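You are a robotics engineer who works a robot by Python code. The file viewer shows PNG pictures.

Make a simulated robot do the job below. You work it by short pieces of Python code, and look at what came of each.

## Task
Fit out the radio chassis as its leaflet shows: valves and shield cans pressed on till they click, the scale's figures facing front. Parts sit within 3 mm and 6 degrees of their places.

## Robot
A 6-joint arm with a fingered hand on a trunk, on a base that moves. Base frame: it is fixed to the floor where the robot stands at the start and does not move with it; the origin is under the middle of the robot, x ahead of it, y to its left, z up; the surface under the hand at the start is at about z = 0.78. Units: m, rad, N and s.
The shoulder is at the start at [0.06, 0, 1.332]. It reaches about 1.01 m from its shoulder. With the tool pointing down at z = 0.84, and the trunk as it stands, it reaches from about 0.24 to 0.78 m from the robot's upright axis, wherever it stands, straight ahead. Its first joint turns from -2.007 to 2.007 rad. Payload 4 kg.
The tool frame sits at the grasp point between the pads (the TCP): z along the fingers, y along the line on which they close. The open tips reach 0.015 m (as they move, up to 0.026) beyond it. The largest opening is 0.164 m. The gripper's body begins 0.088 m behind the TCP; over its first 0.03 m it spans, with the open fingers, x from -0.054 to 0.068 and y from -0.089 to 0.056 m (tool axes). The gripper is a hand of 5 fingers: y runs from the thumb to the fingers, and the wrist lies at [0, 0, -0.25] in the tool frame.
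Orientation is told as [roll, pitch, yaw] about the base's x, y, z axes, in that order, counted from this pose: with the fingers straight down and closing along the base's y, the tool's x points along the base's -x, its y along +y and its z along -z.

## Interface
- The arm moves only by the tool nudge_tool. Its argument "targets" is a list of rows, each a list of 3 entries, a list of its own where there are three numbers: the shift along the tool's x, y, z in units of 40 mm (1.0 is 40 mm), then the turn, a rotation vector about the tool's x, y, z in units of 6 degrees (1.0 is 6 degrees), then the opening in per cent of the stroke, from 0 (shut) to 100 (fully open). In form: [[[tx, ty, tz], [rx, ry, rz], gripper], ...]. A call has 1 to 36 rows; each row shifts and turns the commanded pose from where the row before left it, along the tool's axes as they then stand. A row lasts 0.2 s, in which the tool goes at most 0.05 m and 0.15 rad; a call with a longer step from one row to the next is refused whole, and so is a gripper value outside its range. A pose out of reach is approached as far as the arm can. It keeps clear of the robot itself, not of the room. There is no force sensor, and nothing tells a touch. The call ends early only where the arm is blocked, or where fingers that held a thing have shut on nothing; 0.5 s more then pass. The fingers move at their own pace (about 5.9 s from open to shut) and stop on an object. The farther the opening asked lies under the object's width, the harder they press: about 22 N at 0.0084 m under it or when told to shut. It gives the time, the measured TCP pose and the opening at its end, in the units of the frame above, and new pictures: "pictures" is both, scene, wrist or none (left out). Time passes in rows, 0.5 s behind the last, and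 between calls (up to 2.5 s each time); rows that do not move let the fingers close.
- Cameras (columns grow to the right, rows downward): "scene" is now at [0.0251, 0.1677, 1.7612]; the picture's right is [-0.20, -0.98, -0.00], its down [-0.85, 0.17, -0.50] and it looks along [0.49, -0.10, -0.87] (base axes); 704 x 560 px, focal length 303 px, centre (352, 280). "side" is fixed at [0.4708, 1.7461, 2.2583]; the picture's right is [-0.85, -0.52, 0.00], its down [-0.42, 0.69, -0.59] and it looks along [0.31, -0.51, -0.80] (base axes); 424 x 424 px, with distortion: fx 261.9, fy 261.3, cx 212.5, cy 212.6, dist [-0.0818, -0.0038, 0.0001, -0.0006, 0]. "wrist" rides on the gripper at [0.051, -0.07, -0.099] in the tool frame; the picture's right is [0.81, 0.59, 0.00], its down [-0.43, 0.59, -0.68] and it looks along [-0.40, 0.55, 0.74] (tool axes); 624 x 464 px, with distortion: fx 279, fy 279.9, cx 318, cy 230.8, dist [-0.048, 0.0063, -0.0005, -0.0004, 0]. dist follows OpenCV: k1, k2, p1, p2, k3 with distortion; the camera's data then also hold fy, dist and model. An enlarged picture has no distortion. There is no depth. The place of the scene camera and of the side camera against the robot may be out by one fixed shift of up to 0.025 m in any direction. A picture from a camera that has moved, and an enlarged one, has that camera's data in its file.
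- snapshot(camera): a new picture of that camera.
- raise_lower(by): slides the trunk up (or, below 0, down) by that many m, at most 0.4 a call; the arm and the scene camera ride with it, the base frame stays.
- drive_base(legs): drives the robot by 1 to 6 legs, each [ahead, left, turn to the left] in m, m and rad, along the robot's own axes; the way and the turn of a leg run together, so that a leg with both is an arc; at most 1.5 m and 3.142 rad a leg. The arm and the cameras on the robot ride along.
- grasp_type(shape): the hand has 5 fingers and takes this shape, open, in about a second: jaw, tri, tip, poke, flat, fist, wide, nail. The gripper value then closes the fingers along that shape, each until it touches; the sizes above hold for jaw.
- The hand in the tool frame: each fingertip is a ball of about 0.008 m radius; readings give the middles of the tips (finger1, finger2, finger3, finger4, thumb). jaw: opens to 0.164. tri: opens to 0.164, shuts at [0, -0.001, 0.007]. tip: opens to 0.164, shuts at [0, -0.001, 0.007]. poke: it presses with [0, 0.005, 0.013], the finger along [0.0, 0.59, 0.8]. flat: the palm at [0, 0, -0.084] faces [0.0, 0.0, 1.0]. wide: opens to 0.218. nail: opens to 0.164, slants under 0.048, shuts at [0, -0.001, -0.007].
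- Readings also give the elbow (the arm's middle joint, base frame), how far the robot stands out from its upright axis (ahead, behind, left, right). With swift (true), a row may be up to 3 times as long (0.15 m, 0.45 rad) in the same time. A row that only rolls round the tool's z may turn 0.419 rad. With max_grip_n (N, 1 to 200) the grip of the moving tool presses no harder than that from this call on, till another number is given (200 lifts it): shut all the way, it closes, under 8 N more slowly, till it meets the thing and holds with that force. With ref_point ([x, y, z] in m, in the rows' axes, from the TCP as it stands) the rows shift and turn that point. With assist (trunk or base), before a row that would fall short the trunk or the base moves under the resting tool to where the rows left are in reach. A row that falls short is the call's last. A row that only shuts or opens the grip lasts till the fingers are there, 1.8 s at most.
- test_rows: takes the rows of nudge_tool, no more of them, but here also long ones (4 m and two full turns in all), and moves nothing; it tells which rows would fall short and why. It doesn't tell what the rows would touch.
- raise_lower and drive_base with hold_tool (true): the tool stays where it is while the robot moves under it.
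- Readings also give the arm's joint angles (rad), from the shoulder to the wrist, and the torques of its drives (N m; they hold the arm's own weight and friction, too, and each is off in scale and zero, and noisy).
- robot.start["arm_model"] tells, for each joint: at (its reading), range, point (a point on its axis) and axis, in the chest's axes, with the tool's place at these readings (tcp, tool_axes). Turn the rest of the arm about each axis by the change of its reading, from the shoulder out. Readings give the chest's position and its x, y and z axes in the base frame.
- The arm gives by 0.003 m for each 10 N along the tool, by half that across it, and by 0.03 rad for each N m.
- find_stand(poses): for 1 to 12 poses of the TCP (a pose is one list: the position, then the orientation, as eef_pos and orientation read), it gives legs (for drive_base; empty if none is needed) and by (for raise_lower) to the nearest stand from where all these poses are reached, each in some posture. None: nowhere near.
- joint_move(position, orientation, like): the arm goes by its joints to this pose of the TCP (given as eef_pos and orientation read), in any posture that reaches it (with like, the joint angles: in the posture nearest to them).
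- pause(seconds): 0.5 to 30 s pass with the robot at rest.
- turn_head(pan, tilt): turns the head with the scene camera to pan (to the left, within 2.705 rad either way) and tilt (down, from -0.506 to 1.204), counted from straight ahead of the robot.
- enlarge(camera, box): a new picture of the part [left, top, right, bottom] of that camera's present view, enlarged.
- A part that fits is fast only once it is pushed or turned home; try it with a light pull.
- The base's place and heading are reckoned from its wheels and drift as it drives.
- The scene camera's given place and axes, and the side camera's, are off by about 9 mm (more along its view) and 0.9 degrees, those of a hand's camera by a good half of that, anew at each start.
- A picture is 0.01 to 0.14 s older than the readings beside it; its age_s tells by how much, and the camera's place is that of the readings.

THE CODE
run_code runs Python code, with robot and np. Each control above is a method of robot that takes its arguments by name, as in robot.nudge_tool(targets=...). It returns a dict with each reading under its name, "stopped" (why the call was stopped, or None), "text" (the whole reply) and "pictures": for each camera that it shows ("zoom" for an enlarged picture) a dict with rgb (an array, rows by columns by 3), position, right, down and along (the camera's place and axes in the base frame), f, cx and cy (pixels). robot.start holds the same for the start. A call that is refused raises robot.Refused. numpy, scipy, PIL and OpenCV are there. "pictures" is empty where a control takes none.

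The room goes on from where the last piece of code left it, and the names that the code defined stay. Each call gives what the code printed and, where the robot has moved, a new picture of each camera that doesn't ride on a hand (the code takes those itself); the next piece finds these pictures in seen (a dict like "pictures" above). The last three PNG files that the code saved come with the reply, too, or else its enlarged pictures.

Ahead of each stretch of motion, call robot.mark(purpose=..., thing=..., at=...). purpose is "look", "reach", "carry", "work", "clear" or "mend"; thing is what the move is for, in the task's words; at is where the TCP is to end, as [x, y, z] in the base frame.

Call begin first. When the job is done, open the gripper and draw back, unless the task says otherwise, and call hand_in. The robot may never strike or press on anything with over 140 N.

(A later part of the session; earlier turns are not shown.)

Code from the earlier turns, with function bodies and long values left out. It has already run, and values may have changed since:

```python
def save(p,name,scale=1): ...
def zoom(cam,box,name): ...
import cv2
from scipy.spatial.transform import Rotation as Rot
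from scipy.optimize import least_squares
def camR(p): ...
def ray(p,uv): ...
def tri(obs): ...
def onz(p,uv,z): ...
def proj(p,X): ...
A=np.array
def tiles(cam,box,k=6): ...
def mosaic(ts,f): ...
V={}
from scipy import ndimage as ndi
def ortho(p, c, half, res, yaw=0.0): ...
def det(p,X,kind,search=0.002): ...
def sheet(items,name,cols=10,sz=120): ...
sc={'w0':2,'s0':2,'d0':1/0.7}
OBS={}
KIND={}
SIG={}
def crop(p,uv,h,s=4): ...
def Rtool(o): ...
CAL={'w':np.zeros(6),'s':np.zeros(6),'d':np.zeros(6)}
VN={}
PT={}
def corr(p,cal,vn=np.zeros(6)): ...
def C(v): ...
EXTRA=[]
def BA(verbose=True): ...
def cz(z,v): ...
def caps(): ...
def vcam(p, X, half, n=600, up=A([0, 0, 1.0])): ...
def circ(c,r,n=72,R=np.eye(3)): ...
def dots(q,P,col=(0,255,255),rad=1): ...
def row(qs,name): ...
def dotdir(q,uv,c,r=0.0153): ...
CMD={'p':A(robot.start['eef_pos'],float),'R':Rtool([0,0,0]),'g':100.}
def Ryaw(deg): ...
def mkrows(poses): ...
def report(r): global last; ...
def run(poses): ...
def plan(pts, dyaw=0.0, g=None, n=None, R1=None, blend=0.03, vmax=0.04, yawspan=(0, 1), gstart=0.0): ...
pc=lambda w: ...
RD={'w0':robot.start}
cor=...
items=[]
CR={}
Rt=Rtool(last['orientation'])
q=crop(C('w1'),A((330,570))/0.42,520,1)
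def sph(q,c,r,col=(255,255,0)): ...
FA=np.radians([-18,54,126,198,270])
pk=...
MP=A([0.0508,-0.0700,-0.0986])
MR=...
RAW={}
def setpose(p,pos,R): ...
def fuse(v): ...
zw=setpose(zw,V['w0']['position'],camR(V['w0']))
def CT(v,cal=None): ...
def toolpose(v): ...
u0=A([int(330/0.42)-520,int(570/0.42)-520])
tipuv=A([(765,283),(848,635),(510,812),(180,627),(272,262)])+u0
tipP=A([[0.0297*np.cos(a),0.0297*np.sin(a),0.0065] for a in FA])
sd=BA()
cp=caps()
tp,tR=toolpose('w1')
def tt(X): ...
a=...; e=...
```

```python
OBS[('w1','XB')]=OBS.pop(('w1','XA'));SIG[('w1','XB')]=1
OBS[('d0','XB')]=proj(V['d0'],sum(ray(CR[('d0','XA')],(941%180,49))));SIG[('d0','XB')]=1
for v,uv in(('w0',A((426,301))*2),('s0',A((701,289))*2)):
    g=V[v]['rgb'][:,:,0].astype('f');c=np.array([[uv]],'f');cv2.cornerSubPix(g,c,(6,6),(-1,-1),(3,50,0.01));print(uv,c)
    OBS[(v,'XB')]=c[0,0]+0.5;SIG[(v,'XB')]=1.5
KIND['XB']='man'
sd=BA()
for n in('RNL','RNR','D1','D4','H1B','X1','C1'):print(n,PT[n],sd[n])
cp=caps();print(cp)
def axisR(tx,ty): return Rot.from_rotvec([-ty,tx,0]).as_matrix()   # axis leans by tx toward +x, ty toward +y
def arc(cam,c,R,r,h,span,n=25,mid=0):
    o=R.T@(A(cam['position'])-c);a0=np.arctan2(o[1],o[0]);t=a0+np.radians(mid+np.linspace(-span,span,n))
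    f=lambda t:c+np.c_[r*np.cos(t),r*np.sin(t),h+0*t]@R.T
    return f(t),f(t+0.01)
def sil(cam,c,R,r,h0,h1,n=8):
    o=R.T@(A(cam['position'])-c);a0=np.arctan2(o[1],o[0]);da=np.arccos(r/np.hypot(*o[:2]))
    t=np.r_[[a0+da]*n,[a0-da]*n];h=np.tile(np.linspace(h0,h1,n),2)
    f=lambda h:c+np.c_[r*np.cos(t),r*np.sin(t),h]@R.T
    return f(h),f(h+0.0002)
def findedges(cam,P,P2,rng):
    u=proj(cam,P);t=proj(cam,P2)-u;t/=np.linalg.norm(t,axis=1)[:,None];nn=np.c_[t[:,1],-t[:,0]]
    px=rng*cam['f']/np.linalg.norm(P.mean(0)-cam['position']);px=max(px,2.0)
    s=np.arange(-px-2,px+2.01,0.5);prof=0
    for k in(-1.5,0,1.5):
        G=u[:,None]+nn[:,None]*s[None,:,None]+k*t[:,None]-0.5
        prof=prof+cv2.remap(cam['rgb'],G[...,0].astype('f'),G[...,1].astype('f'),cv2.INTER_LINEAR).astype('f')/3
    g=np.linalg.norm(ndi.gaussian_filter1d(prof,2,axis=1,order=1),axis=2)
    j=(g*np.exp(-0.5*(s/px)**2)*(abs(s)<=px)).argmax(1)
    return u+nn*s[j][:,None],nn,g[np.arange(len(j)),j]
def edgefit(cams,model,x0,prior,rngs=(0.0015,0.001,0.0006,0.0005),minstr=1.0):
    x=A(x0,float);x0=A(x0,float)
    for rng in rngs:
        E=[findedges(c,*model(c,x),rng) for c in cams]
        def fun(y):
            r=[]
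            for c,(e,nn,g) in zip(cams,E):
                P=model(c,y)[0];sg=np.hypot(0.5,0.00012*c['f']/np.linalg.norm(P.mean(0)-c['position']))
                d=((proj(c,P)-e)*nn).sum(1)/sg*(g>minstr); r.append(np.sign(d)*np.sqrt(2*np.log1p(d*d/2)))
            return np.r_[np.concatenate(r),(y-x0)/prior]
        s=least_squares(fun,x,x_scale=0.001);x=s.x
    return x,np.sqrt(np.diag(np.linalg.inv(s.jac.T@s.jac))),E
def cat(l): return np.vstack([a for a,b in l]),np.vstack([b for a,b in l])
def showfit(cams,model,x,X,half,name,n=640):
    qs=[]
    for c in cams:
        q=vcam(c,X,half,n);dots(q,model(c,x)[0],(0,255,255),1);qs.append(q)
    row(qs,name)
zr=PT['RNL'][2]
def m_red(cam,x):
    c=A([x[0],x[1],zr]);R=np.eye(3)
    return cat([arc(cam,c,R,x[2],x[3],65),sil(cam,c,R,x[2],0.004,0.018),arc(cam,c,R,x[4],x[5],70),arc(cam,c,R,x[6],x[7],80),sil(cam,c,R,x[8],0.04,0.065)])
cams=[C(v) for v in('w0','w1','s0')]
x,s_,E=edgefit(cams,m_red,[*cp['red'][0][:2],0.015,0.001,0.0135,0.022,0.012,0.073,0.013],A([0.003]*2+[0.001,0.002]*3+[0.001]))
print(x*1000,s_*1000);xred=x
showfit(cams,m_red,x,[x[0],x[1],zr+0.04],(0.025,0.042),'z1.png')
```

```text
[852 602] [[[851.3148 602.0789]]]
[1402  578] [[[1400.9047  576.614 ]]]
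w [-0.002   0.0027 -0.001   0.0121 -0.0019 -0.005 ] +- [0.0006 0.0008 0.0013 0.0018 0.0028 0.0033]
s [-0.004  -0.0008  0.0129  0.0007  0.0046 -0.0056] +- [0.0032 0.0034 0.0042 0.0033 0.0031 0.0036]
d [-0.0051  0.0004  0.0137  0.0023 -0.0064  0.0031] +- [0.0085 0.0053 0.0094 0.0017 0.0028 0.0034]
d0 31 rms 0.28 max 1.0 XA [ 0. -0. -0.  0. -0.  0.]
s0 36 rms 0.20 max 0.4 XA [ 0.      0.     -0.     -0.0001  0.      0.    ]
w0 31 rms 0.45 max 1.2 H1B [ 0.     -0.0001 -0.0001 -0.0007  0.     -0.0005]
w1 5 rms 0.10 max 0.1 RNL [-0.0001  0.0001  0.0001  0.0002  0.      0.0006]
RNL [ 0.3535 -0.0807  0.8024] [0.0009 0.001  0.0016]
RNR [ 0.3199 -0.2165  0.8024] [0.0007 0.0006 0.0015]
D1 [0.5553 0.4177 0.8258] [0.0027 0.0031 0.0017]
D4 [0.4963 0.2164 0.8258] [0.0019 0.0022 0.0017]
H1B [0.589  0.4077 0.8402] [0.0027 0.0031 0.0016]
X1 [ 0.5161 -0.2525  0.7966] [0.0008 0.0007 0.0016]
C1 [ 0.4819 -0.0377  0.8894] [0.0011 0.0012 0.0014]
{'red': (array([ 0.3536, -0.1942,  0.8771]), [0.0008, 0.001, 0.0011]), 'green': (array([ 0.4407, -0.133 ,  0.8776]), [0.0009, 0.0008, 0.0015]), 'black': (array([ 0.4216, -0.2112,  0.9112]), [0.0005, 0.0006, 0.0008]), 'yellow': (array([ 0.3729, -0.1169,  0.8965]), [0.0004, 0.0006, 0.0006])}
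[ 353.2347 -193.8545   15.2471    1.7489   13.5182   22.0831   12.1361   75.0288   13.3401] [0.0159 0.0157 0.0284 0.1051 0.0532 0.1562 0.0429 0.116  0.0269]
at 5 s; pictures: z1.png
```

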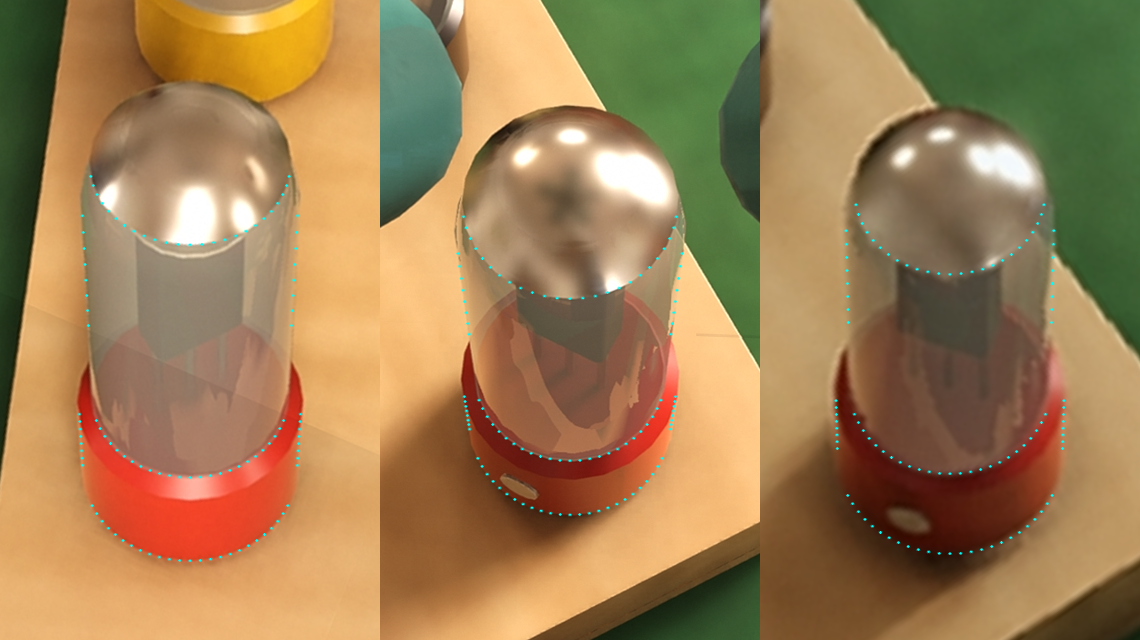

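```python
from scipy.optimize import fsolve
def finger(w):
    def fk(a):
        an=[a[0],a[0]-a[1],a[0]-1.7*a[1]];P=[A([0.045,-0.095])]
        for L,t in zip((0.054,0.037,0.022),an):P.append(P[-1]+L*A([np.sin(t),np.cos(t)]))
        return A(P)
    return fk(fsolve(lambda a:fk(a)[-1]-[w/2+0.0075,0.0065],[0.27,0.64]))
def handpts(p,R,w,which=range(5)):
    F=finger(w);S=np.vstack([np.linspace(F[i],F[i+1],9) for i in range(3)]);rad=np.r_[np.linspace(.012,.013,9),np.linspace(.013,.011,9),np.linspace(.011,.009,9)]
    return np.vstack([p+np.c_[S[:,0]*np.cos(FA[i]),S[:,0]*np.sin(FA[i]),S[:,1]]@R.T for i in which]),np.tile(rad,len(which))
PROF={'red':[(0,15.2),(20,15.2),(22,13.5),(70,13.4),(75,12.1),(82,6),(84,0)],'black':[(0,15.2),(20,15.2),(22,14),(50,20),(68,22.5),(80,20),(90,15.5),(102,15),(109,13),(117,6),(119,0)],
'yellow':[(0,15.2),(20,15.2),(22,13.5),(50,18),(72,21),(84,19),(94,14),(101,6),(102,0)],'can':[(0,20),(103,20),(107,16),(107.1,0)]}
PROF['green']=PROF['red']
def clear(p,R,w,kind,base):
    P,rad=handpts(p,R,w);pr=A(PROF[kind])/1000;S=np.vstack([np.linspace(pr[i],pr[i+1],30) for i in range(len(pr)-1)])
    hr=np.c_[P[:,2]-base[2],np.hypot(*(P[:,:2]-A(base)[:2]).T)]
    return (np.linalg.norm(hr[:,None]-S[None],axis=2).min(1)-rad).min()
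RACK={k:A([*cp[k][0][:2],zr]) for k in cp};RACK['red'][:2]=xred[:2]
tgt=RACK['red']+[0,0,0.066]
for y in(-98,-100,-102,-104): print(y,[round(1000*min(clear(tgt+[0,0,dz],Ryaw(y),0.040,k,RACK[k]) for dz in np.arange(0,0.08,0.005)),1) for k in('black','yellow')])
tp,tR=toolpose('w1');off=tp-CMD['p'];print(off)
r=run(plan([tgt-off],-3,g=pc(0.038),n=7))
def shot(v,box,k=6):
    V[v]=mosaic(tiles('wrist',box,k),279*k);RD[v]=last;fuse(v)
shot('w2',[220,80,420,380])
RP=xred[2:]
def m_small(cam,x):
    c=x[:3];R=axisR(x[3],x[4])
    return cat([arc(cam,c,R,RP[0],RP[1],65),sil(cam,c,R,RP[0],0.004,0.018),arc(cam,c,R,RP[2],RP[3],70),arc(cam,c,R,RP[4],RP[5],80)])
x,s_,E=edgefit([C('w2')],m_small,[*RACK['red'],0,0],A([0.002]*3+[0.004]*2),rngs=(0.002,0.0015,0.001,0.0005,0.0004))
tp,tR=toolpose('w2');print(x,s_,'in tool',tR.T@(x[:3]+axisR(*x[3:])[:,2]*0.06-tp))
showfit([C('w2')],m_small,x,x[:3]+[0,0,0.045],(0.04,0.05),'z1.png',800)
```

```text
-98 [np.float64(6.5), np.float64(9.5)]
-100 [np.float64(7.9), np.float64(8.2)]
-102 [np.float64(9.4), np.float64(6.9)]
-104 [np.float64(10.8), np.float64(5.7)]
[-0.002   0.0003 -0.0012]
t 6.8 stopped None pos [0.3537, -0.1939, 0.8702] ori [  -0.34   -0.11 -101.18] w 0.0384
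  err mm [-1.5226  0.2333  0.5749] rot err deg [-0.0463  0.3594 -0.1847]
  q [0.583, 0.89, 0.0, 2.217, -0.075, 0.037, -0.312] tau [-0.33, -12.82, -0.37, -0.61, -0.11, -0.06, 0.34] chest [0.0019, 0.0001, 1.3325]
[ 0.3529 -0.1938  0.803  -0.0011  0.0036] [0.0001 0.0001 0.0004 0.0014 0.0016] in tool [-0.0006 -0.0007  0.0062]
at 7 s; pictures: scene, side, z1.png
```

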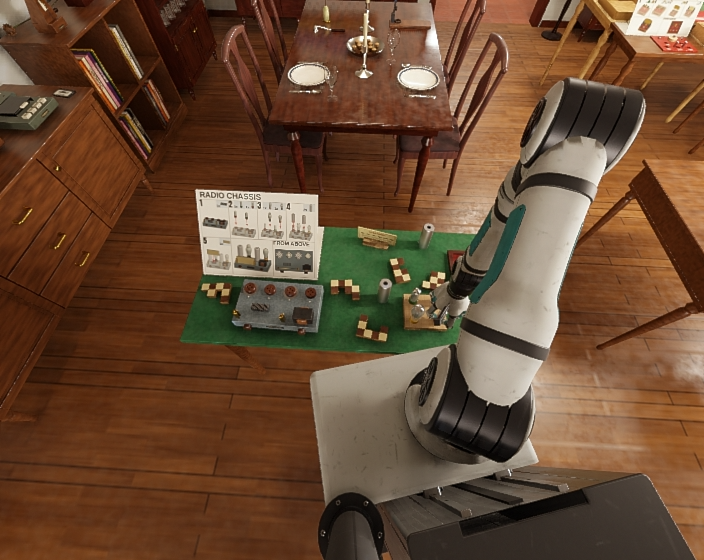

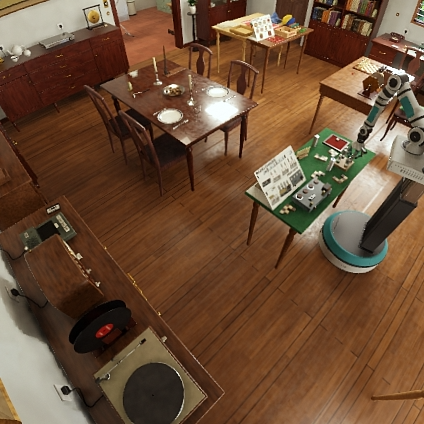

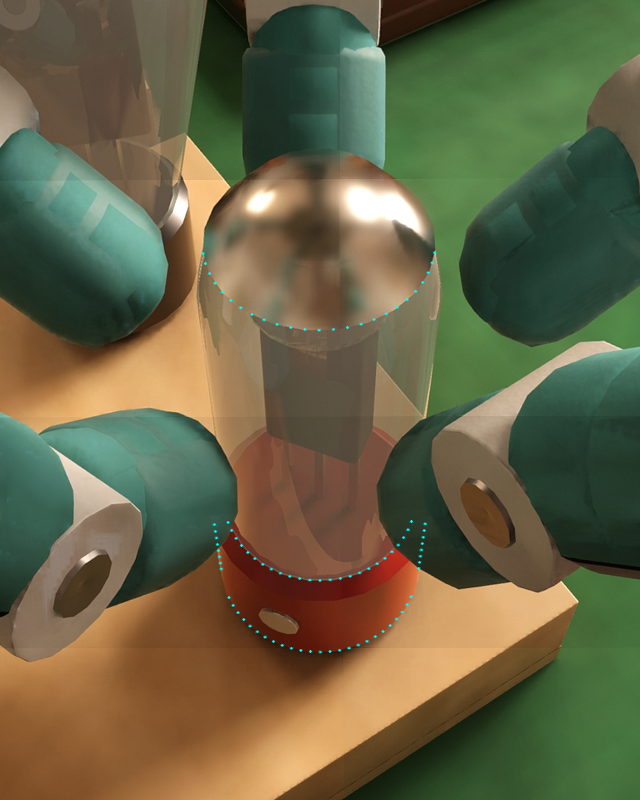

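```python
p=CMD['p']+CMD['R']@[-0.0004,-0.0005,0]
r=run([(p,CMD['R'],0)]*5);print(r['fingertips'])
shot('w3',[220,80,420,380])
x,s_,E=edgefit([C('w3')],m_small,x,A([0.002]*3+[0.02]*2),rngs=(0.002,0.0015,0.001,0.0005,0.0004))
tp,tR=toolpose('w3');print(x,s_,'in tool',tR.T@(x[:3]+axisR(*x[3:])[:,2]*0.06-tp))
showfit([C('w3')],m_small,x,x[:3]+[0,0,0.045],(0.04,0.05),'z1.png',800)
```

```text
t 8.9 stopped None pos [0.3528, -0.1947, 0.8683] ori [  -0.23   -0.06 -101.13] w 0.0204
  err mm [-1.8554 -0.2694 -1.3251] rot err deg [-0.0123  0.2359 -0.1272]
  q [0.585, 0.892, 0.0, 2.217, -0.087, 0.035, -0.304] tau [-0.36, -12.56, -0.55, -0.42, 0.03, 0.0, 0.35] chest [0.0019, 0.0002, 1.3325]
[[0.0158, -0.0044, 0.0061], [0.0096, 0.0152, 0.0061], [-0.0093, 0.0135, 0.0056], [-0.0159, -0.0044, 0.0055], [-0.0004, -0.0159, 0.0056]]
[ 0.3535 -0.1938  0.803   0.0057 -0.0039] [0.0001 0.0001 0.0003 0.0014 0.0014] in tool [0.0002 0.0007 0.0054]
at 9 s; pictures: scene, side, z1.png
```

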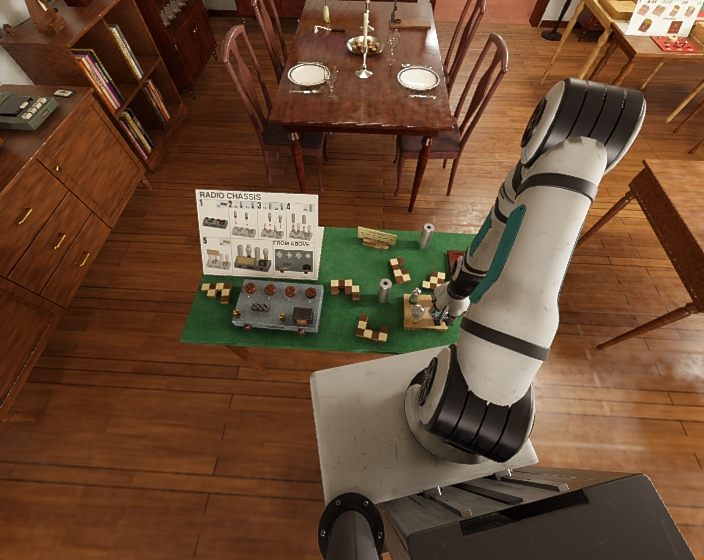

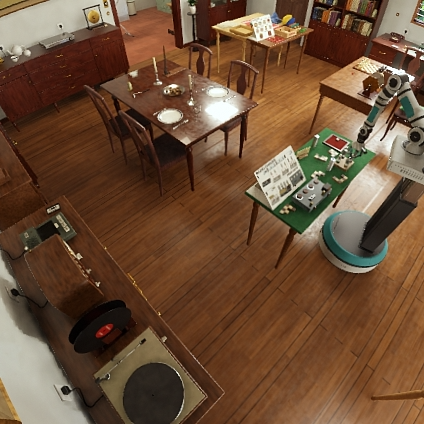

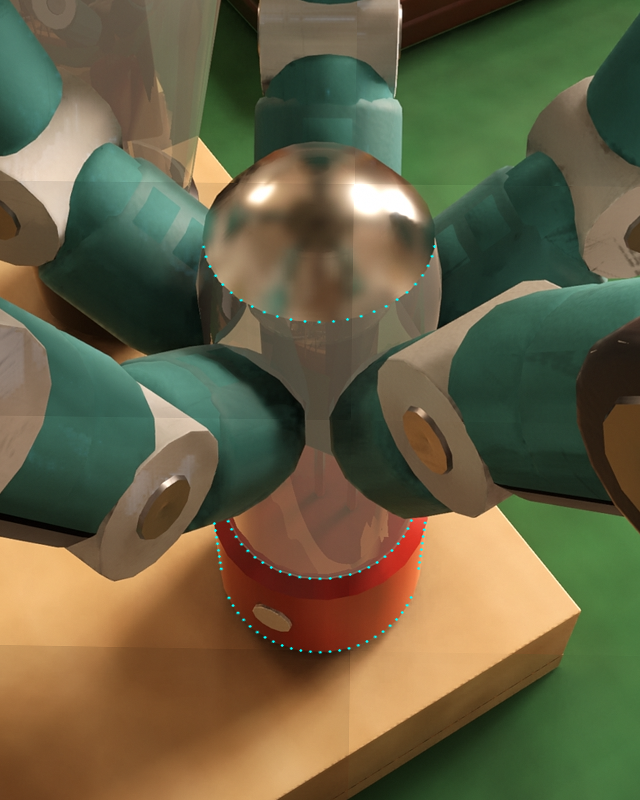

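```python
def dotang(cam,c,R,guess,r=0.0156):
    t=np.radians(guess+np.arange(-25,25,0.25));h=np.arange(0.016,0.004,-0.00007)
    T,H=np.meshgrid(t,h);uv=proj(cam,c+np.c_[r*np.cos(T.ravel()),r*np.sin(T.ravel()),H.ravel()]@R.T)-0.5
    im=cv2.remap(cam['rgb'],uv[:,0].reshape(T.shape).astype('f'),uv[:,1].reshape(T.shape).astype('f'),cv2.INTER_CUBIC)
    g=cv2.GaussianBlur(im[:,:,2],(0,0),2);th=(np.median(g)+float(np.percentile(g,94)))/2
    l,n=ndi.label(g>th);k=1+np.argmax([(l==i+1).sum() for i in range(n)]);m=ndi.binary_fill_holes(l==k)
    return np.degrees(T[m].mean()),H[m].mean(),im
print(dotang(C('w3'),x[:3],axisR(*x[3:]),110)[:2],dotang(C('w1'),RACK['red'],np.eye(3),110)[:2],dotang(C('s0'),RACK['red'],np.eye(3),110)[:2])
def chassis():
    S=A([(PT[f'H{s}L']+PT[f'H{s}R'])/2 for s in(1,2,3,4)]);d=S[0]-S[3];return S,np.degrees(np.arctan2(d[1],d[0]))+90
SOCK,FRONT=chassis();print(SOCK,FRONT)
da=dotang(C('w3'),x[:3],axisR(*x[3:]),110)[0]
INH=(tR.T@(x[:3]-tp),tR.T@axisR(*x[3:])@Rot.from_rotvec([0,0,np.radians(da)]).as_matrix());print(INH)
off=A([-0.0015,0,-0.001])
h1=SOCK[0]+[0,0,0.095]-off
p0=CMD['p'].copy()
robot.mark(purpose='carry',thing='red valve',at=(SOCK[0]+[0,0,0.066]).tolist())
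def seq(*fs):
    sv=dict(CMD);out=[]
    for f in fs:
        o=f();out+=o;CMD.update(p=o[-1][0],R=o[-1][1],g=o[-1][2])
    CMD.update(sv);return out
ps=seq(lambda:[(p0+[0,0,dz],CMD['R'],0) for dz in(0.003,0.009,0.017)],lambda:plan([[p0[0],p0[1],1.025],[h1[0],h1[1],1.0],h1],FRONT-da,n=25,yawspan=(0.2,0.85)))
t=robot.test_rows(targets=mkrows(ps))['text'];print(len(ps),t)
if t.startswith('every'):
    r=run(ps);print(r['fingertips'])
    shot('w4',[0,0,624,380]);save(V['w4'],'z1.png',0.3)
```

```text
(np.float64(108.07871328092678), np.float64(0.01058205213074054)) (np.float64(110.55079811592306), np.float64(0.010312461075493868)) (np.float64(110.52624264224984), np.float64(0.010353199803793279))
[[0.5833 0.4094 0.8402]
 [0.5637 0.3422 0.8401]
 [0.544  0.2753 0.8402]
 [0.5244 0.2082 0.8402]] 163.66680091912707
(array([0.0005, 0.0005, 0.0654]), array([[ 0.8732, -0.4874, -0.0042],
       [-0.4874, -0.8732,  0.0022],
       [-0.0047,  0.0002, -1.    ]]))
28 every row is in reach
fingertips at the last pose, as now bent (base frame): [[0.569, 0.417, 0.93], [0.587, 0.427, 0.93], [0.601, 0.412, 0.93], [0.591, 0.394, 0.93], [0.572, 0.398, 0.93]]
t 15.5 stopped None pos [0.5839, 0.4111, 0.9369] ori [ -0.17   0.23 -45.49] w 0.0203
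  err mm [-0.945   1.6717  0.6964] rot err deg [ 0.0428  0.2833 -0.0806]
  q [-0.663, 1.164, 0.0, 1.154, 0.007, 0.824, -0.117] tau [-0.2, -18.91, -0.22, -8.69, 0.05, -0.07, 0.26] chest [0.0021, 0.003, 1.331]
[[0.0158, -0.0044, 0.0061], [0.01, 0.0141, 0.0059], [-0.0093, 0.0135, 0.0056], [-0.0159, -0.0044, 0.0055], [-0.0004, -0.0159, 0.0056]]
at 16 s; pictures: scene, side, z1.png
```

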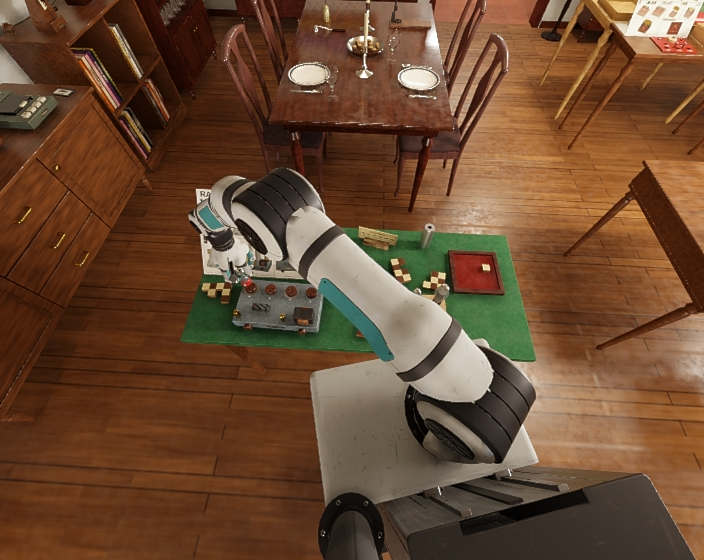

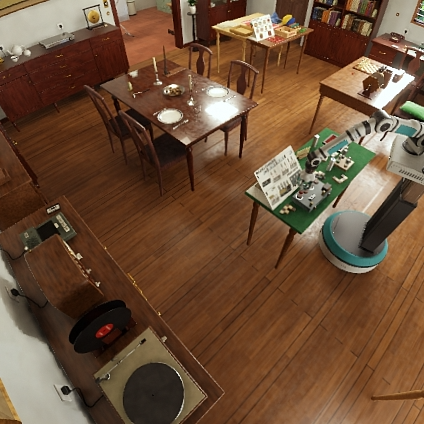

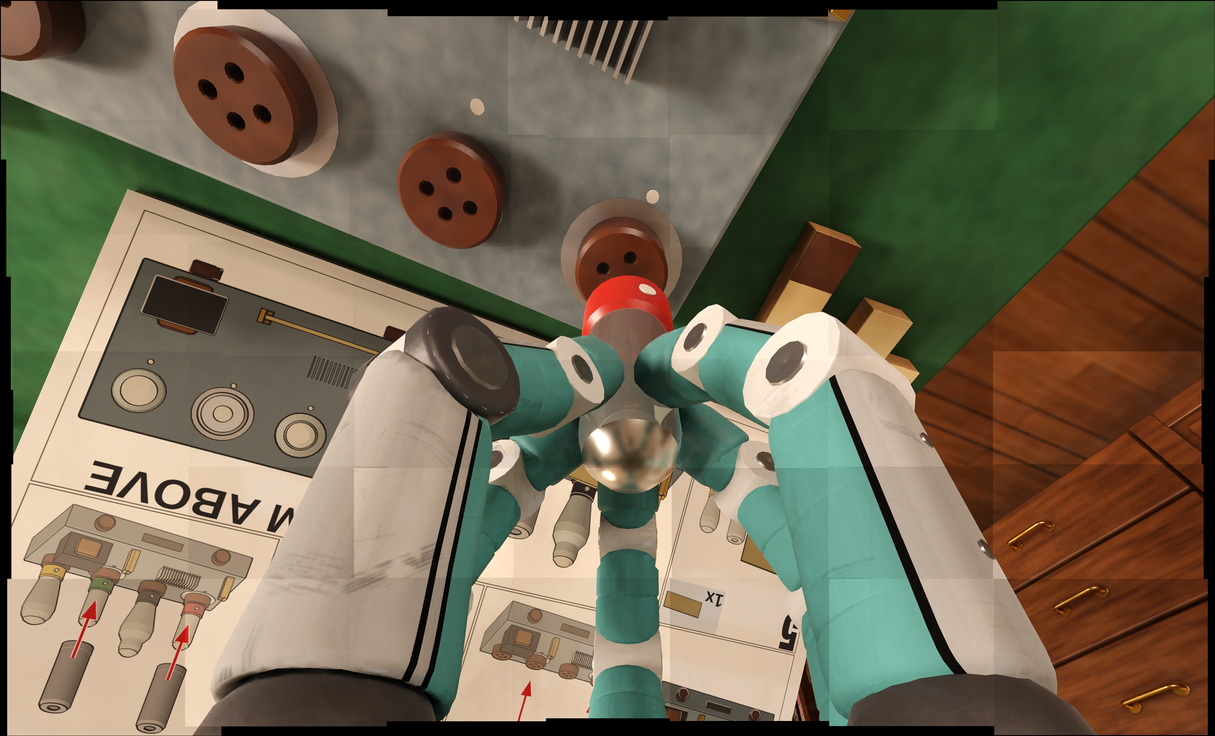

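```python
V['s4']=mosaic(tiles('scene',[215,255,330,345]),1818)
V['d4']=mosaic(tiles('side',[280,165,335,215],k=9),2400)
def auto(v,names,search=0.004,items=None):
    for n in names:
        uv,im,c,ok=det(C(v),PT[n],KIND[n],search)
        if items is not None: items.append((n+v,im,c,ok))
        if ok:
            OBS[(v,n)]=uv;SIG[(v,n)]=np.hypot(0.5,0.00012*V[v]['f']/np.linalg.norm(PT[n]-V[v]['position']))
        else: OBS.pop((v,n),None)
HN=lambda *ss:[f'H{s}{k}' for s in ss for k in 'FBLR']
items=[]
auto('w4',['D1','D2','H1F','H1R']+HN(2,3),0.004,items)
auto('s4',['D1','D2','D3','D4']+HN(2,3,4),0.004,items)
auto('d4',HN(1,3,4),0.003,items)
sheet(items,'z1.png',10)
tp,tR=toolpose('w4');c=tp+tR@INH[0]
row([vcam(C(v),c,(0.03,0.05),640) for v in('w4','s4','d4')],'z2.png')
```

```text
at 16 s; pictures: z1.png, z2.png
```

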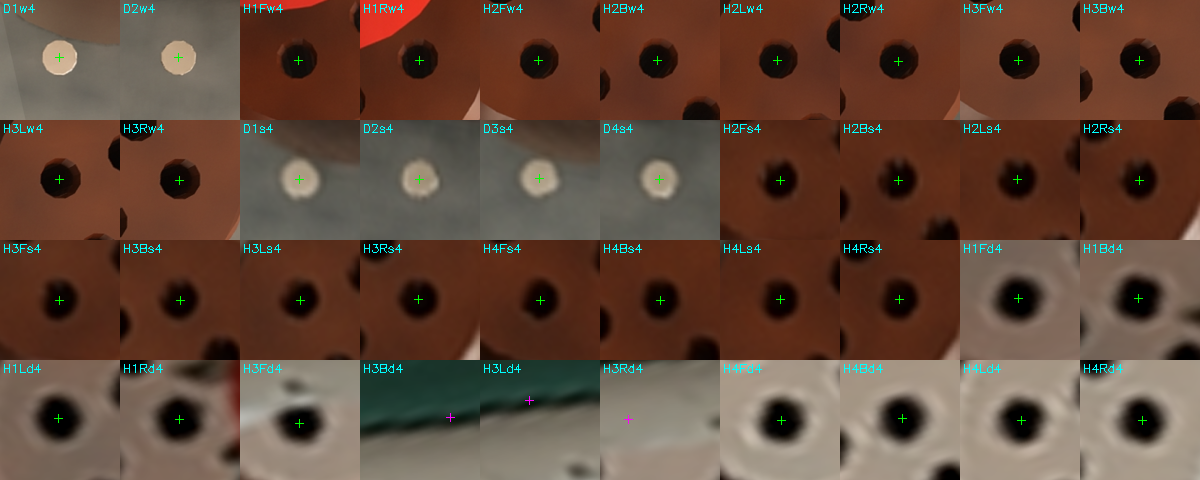

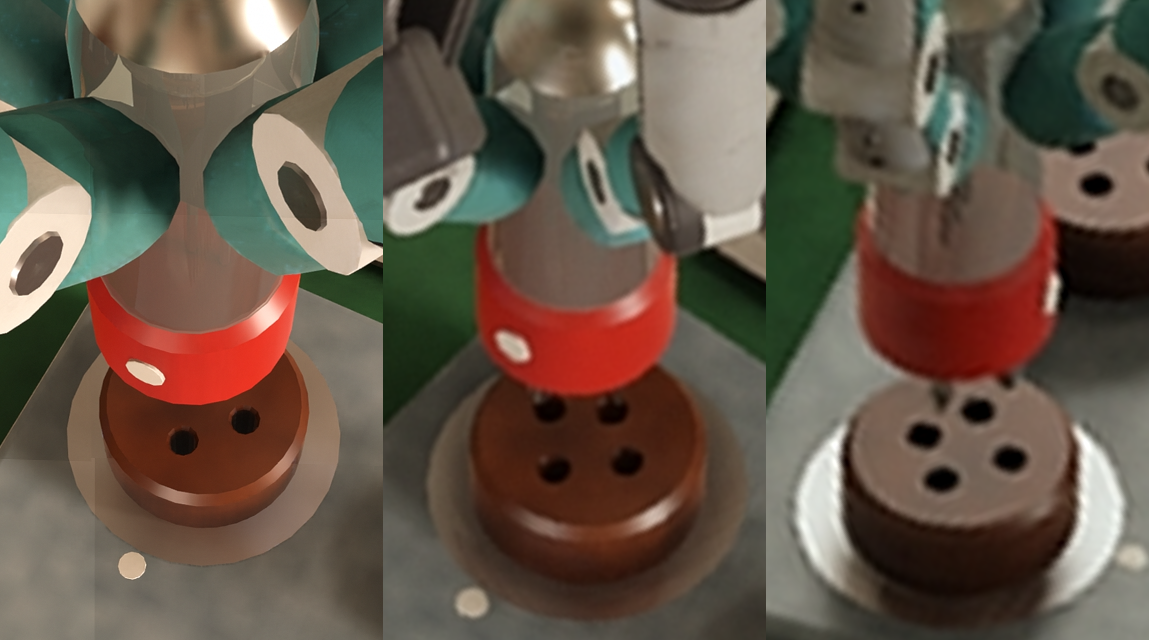

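```python
OBS.pop(('d4','H3F'),None);auto('s4',['H1F','H1R'])
sd=BA();SOCK,FRONT=chassis();print(SOCK,FRONT)
def m_small(cam,x):
    c=x[:3];R=axisR(x[3],x[4]);l=[arc(cam,c,R,RP[0],RP[1],65),sil(cam,c,R,RP[0],0.004,0.016),arc(cam,c,R,RP[2],RP[3],60)]
    if np.linalg.norm(cam['position']-c)<0.5: l.append(arc(cam,c,R,RP[4],RP[5],80))
    return cat(l)
tp,tR=toolpose('w4');c=tp+tR@INH[0]
for vs in(['w4'],['w4','s4'],['w4','s4','d4']):
    cams=[C(v) for v in vs]
    x,s_,E=edgefit(cams,m_small,[*c,0,0],A([0.003]*3+[0.03]*2),rngs=(0.002,0.0015,0.001,0.0006,0.0005))
    Rv=axisR(*x[3:]);print(vs,x,s_,'pin tips - socket mm',(x[:3]-0.014*Rv[:,2]-SOCK[0])*1000,'dot',[dotang(cm,x[:3],Rv,FRONT)[:2] for cm in cams[:2]])
print('in tool',tR.T@(x[:3]-tp),tR.T@Rv[:,2],'tool-cmd',tp-CMD['p'])
PINS=A([[0.0082,0,0],[-0.0062,0,0],[0,0.008,0],[0,-0.008,0]])
Rz=lambda a:Rot.from_rotvec([0,0,np.radians(a)]).as_matrix()
qs=[]
for cm in cams:
    q=vcam(cm,x[:3]+[0,0,0.015],(0.025,0.045),720);dots(q,m_small(cm,x)[0]);dots(q,x[:3]+(PINS-[0,0,0.014])@(Rv@Rz(FRONT)).T,(0,255,0));qs.append(q)
row(qs,'z1.png')
```

```text
w [-0.002   0.0027 -0.001   0.0122 -0.0016 -0.005 ] +- [0.0004 0.0008 0.0011 0.0016 0.0017 0.0016]
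s [-0.0036 -0.0007  0.0128  0.0008  0.0042 -0.0056] +- [0.0022 0.0031 0.0017 0.0031 0.0021 0.0015]
d [-0.0047  0.0008  0.0133  0.0023 -0.0067  0.0031] +- [0.0039 0.003  0.0044 0.0017 0.0021 0.0014]
d0 31 rms 0.31 max 0.9 XA [ 0.  0.  0. -0. -0. -0.]
d4 8 rms 0.14 max 0.2 H4R [-0. -0. -0.  0.  0.  0.]
s0 36 rms 0.21 max 0.4 XA [ 0.      0.     -0.     -0.0001  0.      0.0001]
s4 18 rms 0.17 max 0.3 H3R [ 0. -0. -0.  0. -0. -0.]
w0 31 rms 0.57 max 1.4 H2R [ 0.     -0.0001 -0.0001 -0.0008 -0.0002 -0.0007]
w1 5 rms 0.08 max 0.1 RNL [-0.0001  0.0001  0.0001  0.0003  0.0001  0.0006]
w4 12 rms 0.28 max 0.5 D1 [0.     0.     0.0001 0.0003 0.     0.0002]
[[0.5834 0.4096 0.8401]
 [0.5637 0.3425 0.84  ]
 [0.5441 0.2754 0.8401]
 [0.5244 0.2083 0.8401]] 163.66780594269676
['w4'] [ 0.5831  0.4119  0.8732 -0.0018 -0.0004] [0.0001 0.     0.0004 0.0019 0.0007] pin tips - socket mm [-0.2475  2.3018 19.1104] dot [(np.float64(165.08123636340875), np.float64(0.010469044603911588))]
['w4', 's4'] [0.5836 0.412  0.8717 0.0056 0.001 ] [0.0001 0.     0.0002 0.0012 0.0007] pin tips - socket mm [ 0.1195  2.363  17.6563] dot [(np.float64(164.8037961112361), np.float64(0.010509080056179726)), (np.float64(164.63685926007477), np.float64(0.010220369631697862))]
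['w4', 's4', 'd4'] [0.5837 0.412  0.8713 0.008  0.001 ] [0.     0.     0.0001 0.0007 0.0007] pin tips - socket mm [ 0.2389  2.4349 17.1957] dot [(np.float64(164.9021479553639), np.float64(0.010544354679802909)), (np.float64(164.6046389202848), np.float64(0.010354223585912438))]
in tool [0.0003 0.0005 0.0655] [-0.0005  0.0031 -1.    ] tool-cmd [-0.0009  0.002   0.0006]
at 16 s; pictures: z1.png
```

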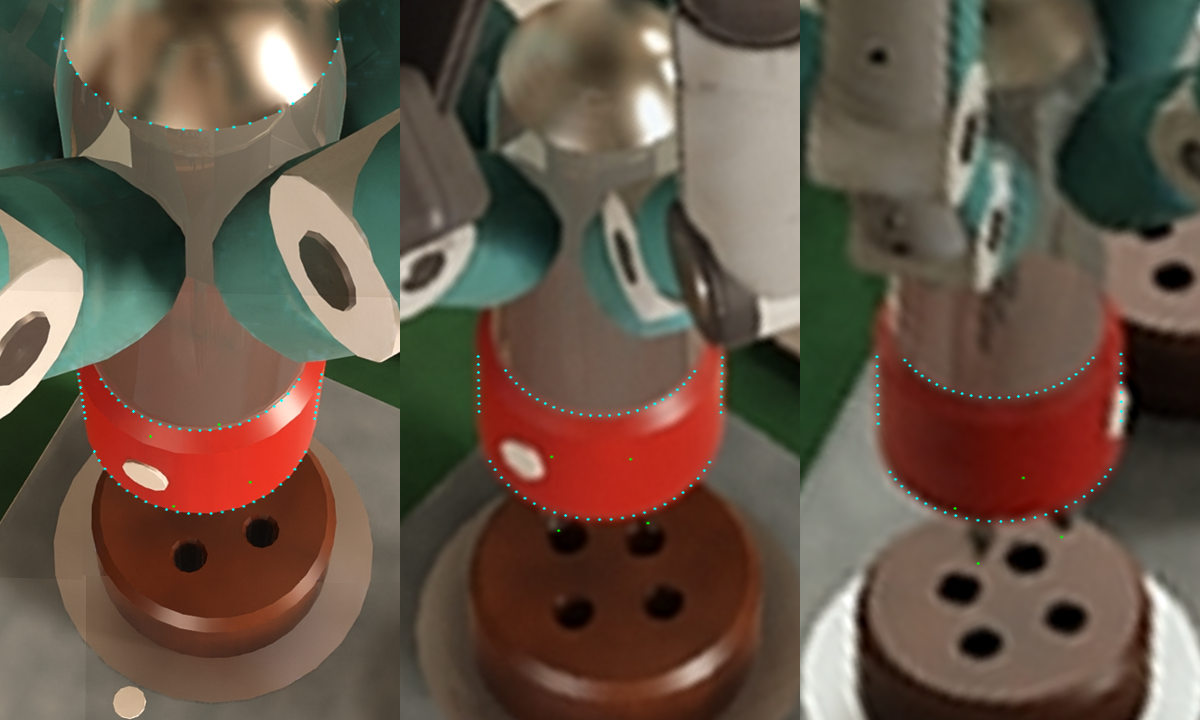

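```python
NV=[5]
def box_of(cam,P,m=8):
    p=robot.snapshot(camera=cam)['pictures'][cam];c=(np.atleast_2d(P)-p['position'])@camR(p);xy=c[:,:2]/np.maximum(c[:,2:],1e-3)
    xy=np.clip(xy,-1.5,1.5)
    if 'dist' in p: r2=(xy**2).sum(1)[:,None];xy=xy*(1+p['dist'][0]*r2+p['dist'][1]*r2**2)
    uv=xy*p['f']+[p['cx'],p['cy']];H,W=p['rgb'].shape[:2]
    return [max(0,uv[:,0].min()-m),max(0,uv[:,1].min()-m),min(W,uv[:,0].max()+m),min(H,uv[:,1].max()+m)]
def grab(wbox=(0,0,624,340),sbox=(215,255,330,345),dbox=(283,160,335,212)):
    n=NV[0];NV[0]+=1
    shot(f'w{n}',wbox)
    if sbox: V[f's{n}']=mosaic(tiles('scene',sbox),1818)
    if dbox: V[f'd{n}']=mosaic(tiles('side',dbox,k=9),2400)
    return n
CHN=['D1','D2','D3','D4']+HN(1,2,3,4)
def locate(v,names,search=0.003,verbose=True):
    # fit this view's own small pose error to the known features
    VN[v]=np.zeros(6);H,W=V[v]['rgb'].shape[:2];got=[]
    for n in names:
        u=proj(C(v),PT[n])
        if (PT[n]-V[v]['position'])@V[v]['along']<0.02 or not(30<u[0]<W-30 and 30<u[1]<H-30):continue
        uv,im,c,ok=det(C(v),PT[n],KIND[n],search)
        if ok and im.max(2).min()>0 or ok and KIND[n] in('hole','can'): got.append((n,uv,(onz(C(v),uv,PT[n][2])-PT[n])[:2]))
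    if got:
        D=A([g[2] for g in got]);dd=np.linalg.norm(D[:,None]-D[None],axis=2);k=((dd<0.0006).sum(1)-np.linalg.norm(D,axis=1)*100).argmax();got=[g for g,d in zip(got,dd[k]) if d<0.0007]
    if len(got)<2:
        if verbose: print(v,'too few features',len(got))
        return False
    P=A([PT[g[0]] for g in got]);U=A([g[1] for g in got]);sg=np.hypot(0.5,0.00012*V[v]['f']/np.linalg.norm(P-V[v]['position'],axis=1))
    pr=A({'w':[0.0006]*3+[0.002]*3,'s':[0.0007]*3+[0.0015]*3,'d':[0.0002]*3+[0.0001]*3}[v[0]])
    s=least_squares(lambda y:np.r_[((proj(corr(V[v],CAL[v[0]],y),P)-U)/sg[:,None]).ravel(),y/pr],np.zeros(6),x_scale=0.001,loss='soft_l1');VN[v]=s.x
    FEAT[v]=[(g[0],g[1],a) for g,a in zip(got,sg)]
    if verbose: print(v,len(got),'rms %.2f'%np.sqrt(((proj(C(v),P)-U)**2).sum(1).mean()),s.x)
    return True
FEAT={}
ST={}
def measure(n,model,sock,name='z1.png',use='wsd',names=None,dot=True,tip=0.013,rngs=(0.002,0.0015,0.001,0.0006,0.0005),x0=None,view=(0.02,(0.028,0.05))):
    global INH
    vs=[f'{k}{n}' for k in use if locate(f'{k}{n}',names or CHN) or k in 'wd']
    tp,tR=toolpose(f'w{n}');c=tp+tR@INH[0];Rg=tR@INH[1];cams=[C(v) for v in vs]
    x,s_,E=edgefit(cams,model,[*c,*Rg[:2,2]] if x0 is None else x0,A([0.003]*3+[0.03]*2),rngs=rngs)
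    Rv=axisR(*x[3:]);g=np.degrees(np.arctan2(Rg[1,0],Rg[0,0]))%360
    da=dotang(cams[0],x[:3],Rv,g)[0] if dot else g
    print('fit',x,s_,'\n tip - socket mm',(x[:3]-tip*Rv[:,2]-sock)*1000,'base height mm %.1f'%((x[2]-sock[2])*1000),'dot-front %.1f'%(da-FRONT))
    INH=(tR.T@(x[:3]-tp),tR.T@Rv@Rz(da));print(' in tool',INH[0],INH[1][:,2],'tool-cmd',tp-CMD['p'])
    ST.update(c=x[:3],R=Rv@Rz(da),tp=tp,tR=tR)
    showfit(cams,model,x,x[:3]+[0,0,view[0]],view[1],name,680)
def aim(sock,h,front=None):
    dR=Rz(FRONT if front is None else front)@ST['R'].T;tp2=sock+[0,0,h]+dR@(ST['tp']-ST['c'])
    return CMD['p']+tp2-ST['tp'],dR@CMD['R']
ST.update(c=x[:3],R=Rv@Rz(164.8),tp=tp,tR=tR);INH=(tR.T@(x[:3]-tp),tR.T@ST['R'])
p,R=aim(SOCK[0],0.016)
r=run(plan([p],R1=R,n=3))
n=grab();measure(n,m_small,SOCK[0])
```

```text
t 16.5 stopped None pos [0.5837, 0.4075, 0.921] ori [  0.    -0.17 -46.29] w 0.0203
  err mm [-0.2581  0.5788 -0.0073] rot err deg [-0.1729  0.3389  0.2486]
  q [-0.661, 1.189, 0.0, 1.152, -0.003, 0.798, -0.098] tau [-0.42, -18.94, -0.28, -8.8, -0.01, -0.09, 0.31] chest [0.0021, 0.003, 1.331]
w5 10 rms 0.29 [-0.0002 -0.0002  0.0001 -0.0008  0.0005 -0.0003]
s5 17 rms 0.19 [-0.     -0.      0.0001  0.0001 -0.     -0.0003]
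d5 11 rms 0.30 [-0.0001  0.     -0.      0.      0.     -0.    ]
fit [ 0.5835  0.4082  0.8559 -0.0001  0.0034] [0.     0.     0.0001 0.0007 0.0007] 
 tip - socket mm [ 0.075  -1.4433  2.873 ] base height mm 15.9 dot-front -0.1
 in tool [0.0004 0.0005 0.0652] [-0.0007  0.0014 -1.    ] tool-cmd [-0.0007  0.0009  0.0002]
at 17 s; pictures: scene, side, z1.png
```

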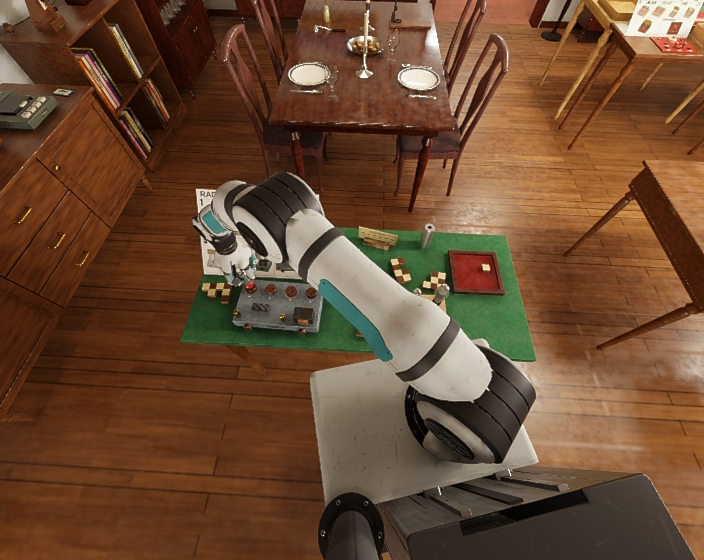

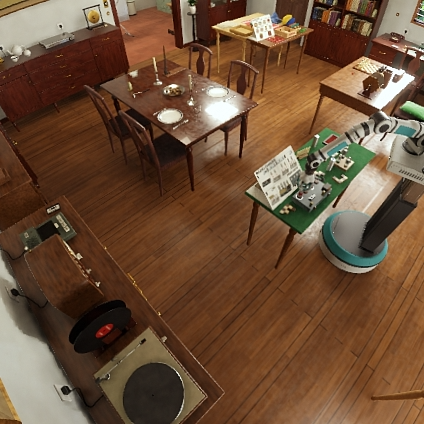

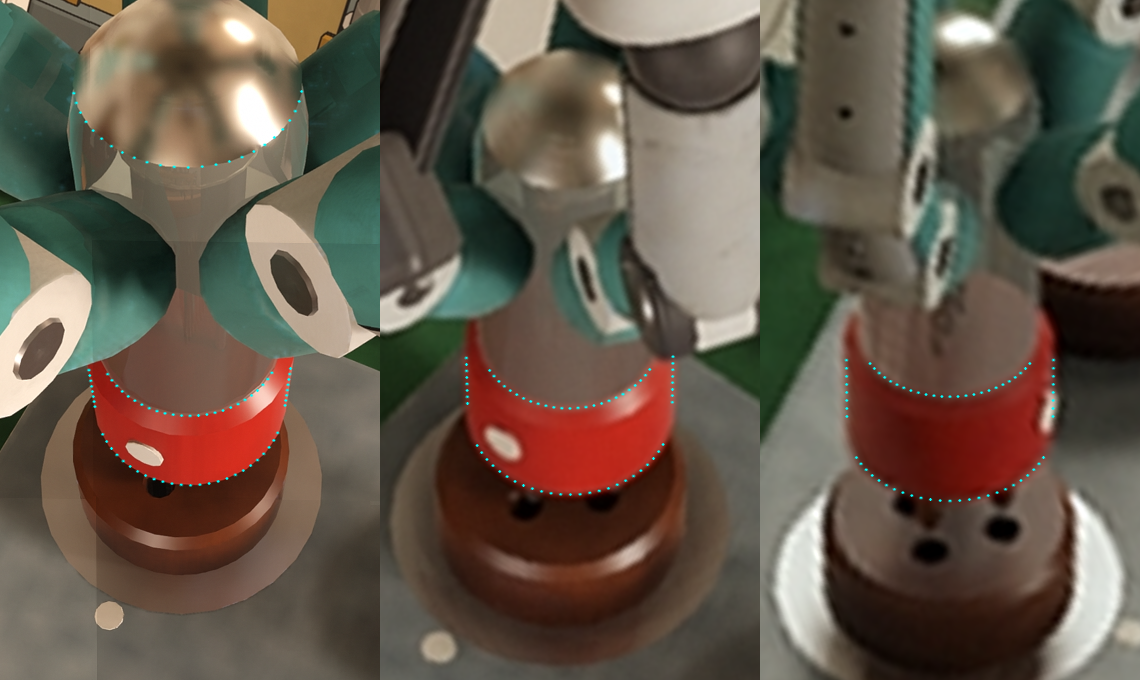

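```python
p0=CMD['p'].copy()
r=run([(p0+[0,0.0011,dz],CMD['R'],0) for dz in(-0.001,-0.003,-0.0055,-0.008)]);print(r['fingertips'])
n=grab();measure(n,m_small,SOCK[0])
```

```text
t 17.8 stopped None pos [0.5831, 0.4088, 0.9143] ori [  0.    -0.11 -46.29] w 0.0203
  err mm [-0.8581  0.7788  1.2927] rot err deg [-0.1314  0.3784  0.2488]
  q [-0.661, 1.208, 0.0, 1.134, -0.002, 0.796, -0.098] tau [0.25, -19.07, -0.83, -8.57, -0.01, -0.1, 0.29] chest [0.0021, 0.0031, 1.3309]
[[0.0158, -0.0044, 0.0061], [0.01, 0.0141, 0.0059], [-0.0093, 0.0135, 0.0056], [-0.0159, -0.0044, 0.0055], [-0.0004, -0.0159, 0.0056]]
w6 10 rms 0.38 [ 0.0004 -0.0004  0.0001 -0.0012 -0.0005  0.0004]
s6 16 rms 0.16 [-0.     -0.      0.     -0.     -0.     -0.0002]
d6 7 rms 0.21 [-0.0001  0.     -0.      0.      0.     -0.    ]
fit [0.5838 0.4097 0.8483 0.0066 0.0003] [0.     0.     0.0001 0.0007 0.0006] 
 tip - socket mm [ 0.2894  0.089  -4.8071] base height mm 8.2 dot-front -0.0
 in tool [0.0008 0.0003 0.0653] [-0.0075  0.0049 -1.    ] tool-cmd [-0.      0.001   0.0006]
at 18 s; pictures: scene, side, z1.png
```

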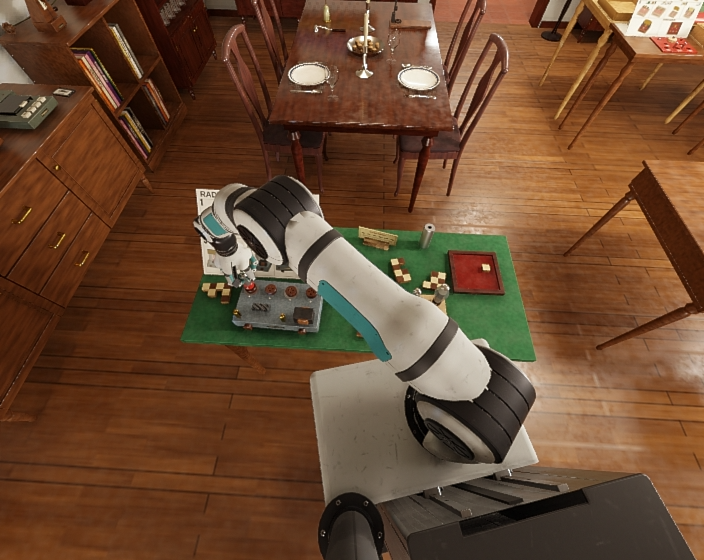

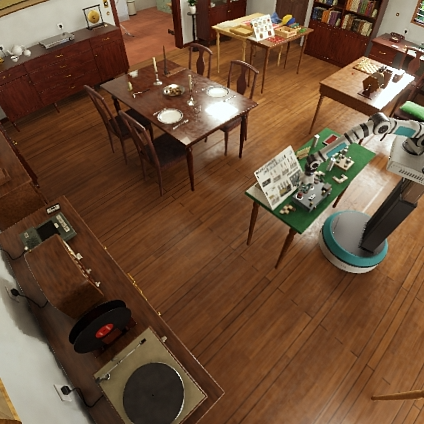

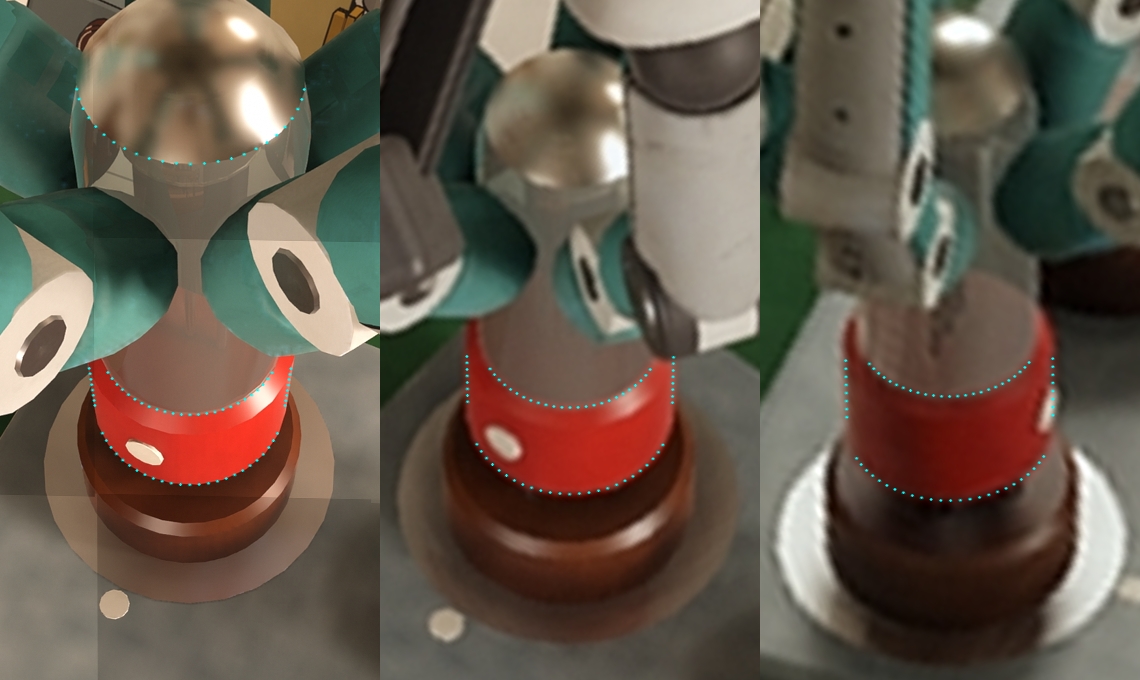

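```python
robot.mark(purpose='work',thing='red valve',at=(SOCK[0]+[0,0,0.064]).tolist())
def vert(dzs,g=None,dxy=(0,0)):
    p0=CMD['p'].copy();r=run([(p0+[dxy[0],dxy[1],dz],CMD['R'],CMD['g'] if g is None else g) for dz in dzs]);print('  tips',r['fingertips']);return r
r=vert(-A([0.002,0.004,0.006,0.008,0.010,0.012,0.0135]))
n=grab();measure(n,m_small,SOCK[0])
```

```text
t 19.4 stopped None pos [0.5833, 0.4089, 0.9052] ori [  0.23   0.   -46.35] w 0.0207
  err mm [-0.6581  0.8788  5.6927] rot err deg [0.1097 0.2913 0.1924]
  q [-0.661, 1.229, 0.0, 1.119, -0.002, 0.789, -0.099] tau [-0.06, -13.18, -0.48, -4.22, -0.49, -0.53, 0.36] chest [0.0005, 0.0036, 1.3319]
  tips [[0.0158, -0.0044, 0.0061], [0.01, 0.0141, 0.0059], [-0.0093, 0.0135, 0.0056], [-0.0159, -0.0044, 0.0055], [-0.0004, -0.0159, 0.0056]]
w7 10 rms 0.37 [-0.0002 -0.0003  0.0004 -0.0009  0.0003  0.0001]
s7 16 rms 0.16 [-0.     -0.      0.      0.      0.     -0.0002]
d7 6 rms 0.21 [-0.0001  0.     -0.      0.      0.     -0.    ]
fit [ 0.5833  0.4098  0.8409  0.0011 -0.0006] [0.     0.     0.0001 0.0007 0.0007] 
 tip - socket mm [ -0.06     0.214  -12.2095] base height mm 0.8 dot-front -0.0
 in tool [0.0005 0.0003 0.0649] [-0.0023  0.0027 -1.    ] tool-cmd [-0.0007  0.0011  0.0063]
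at 19 s; pictures: scene, side, z1.png
```

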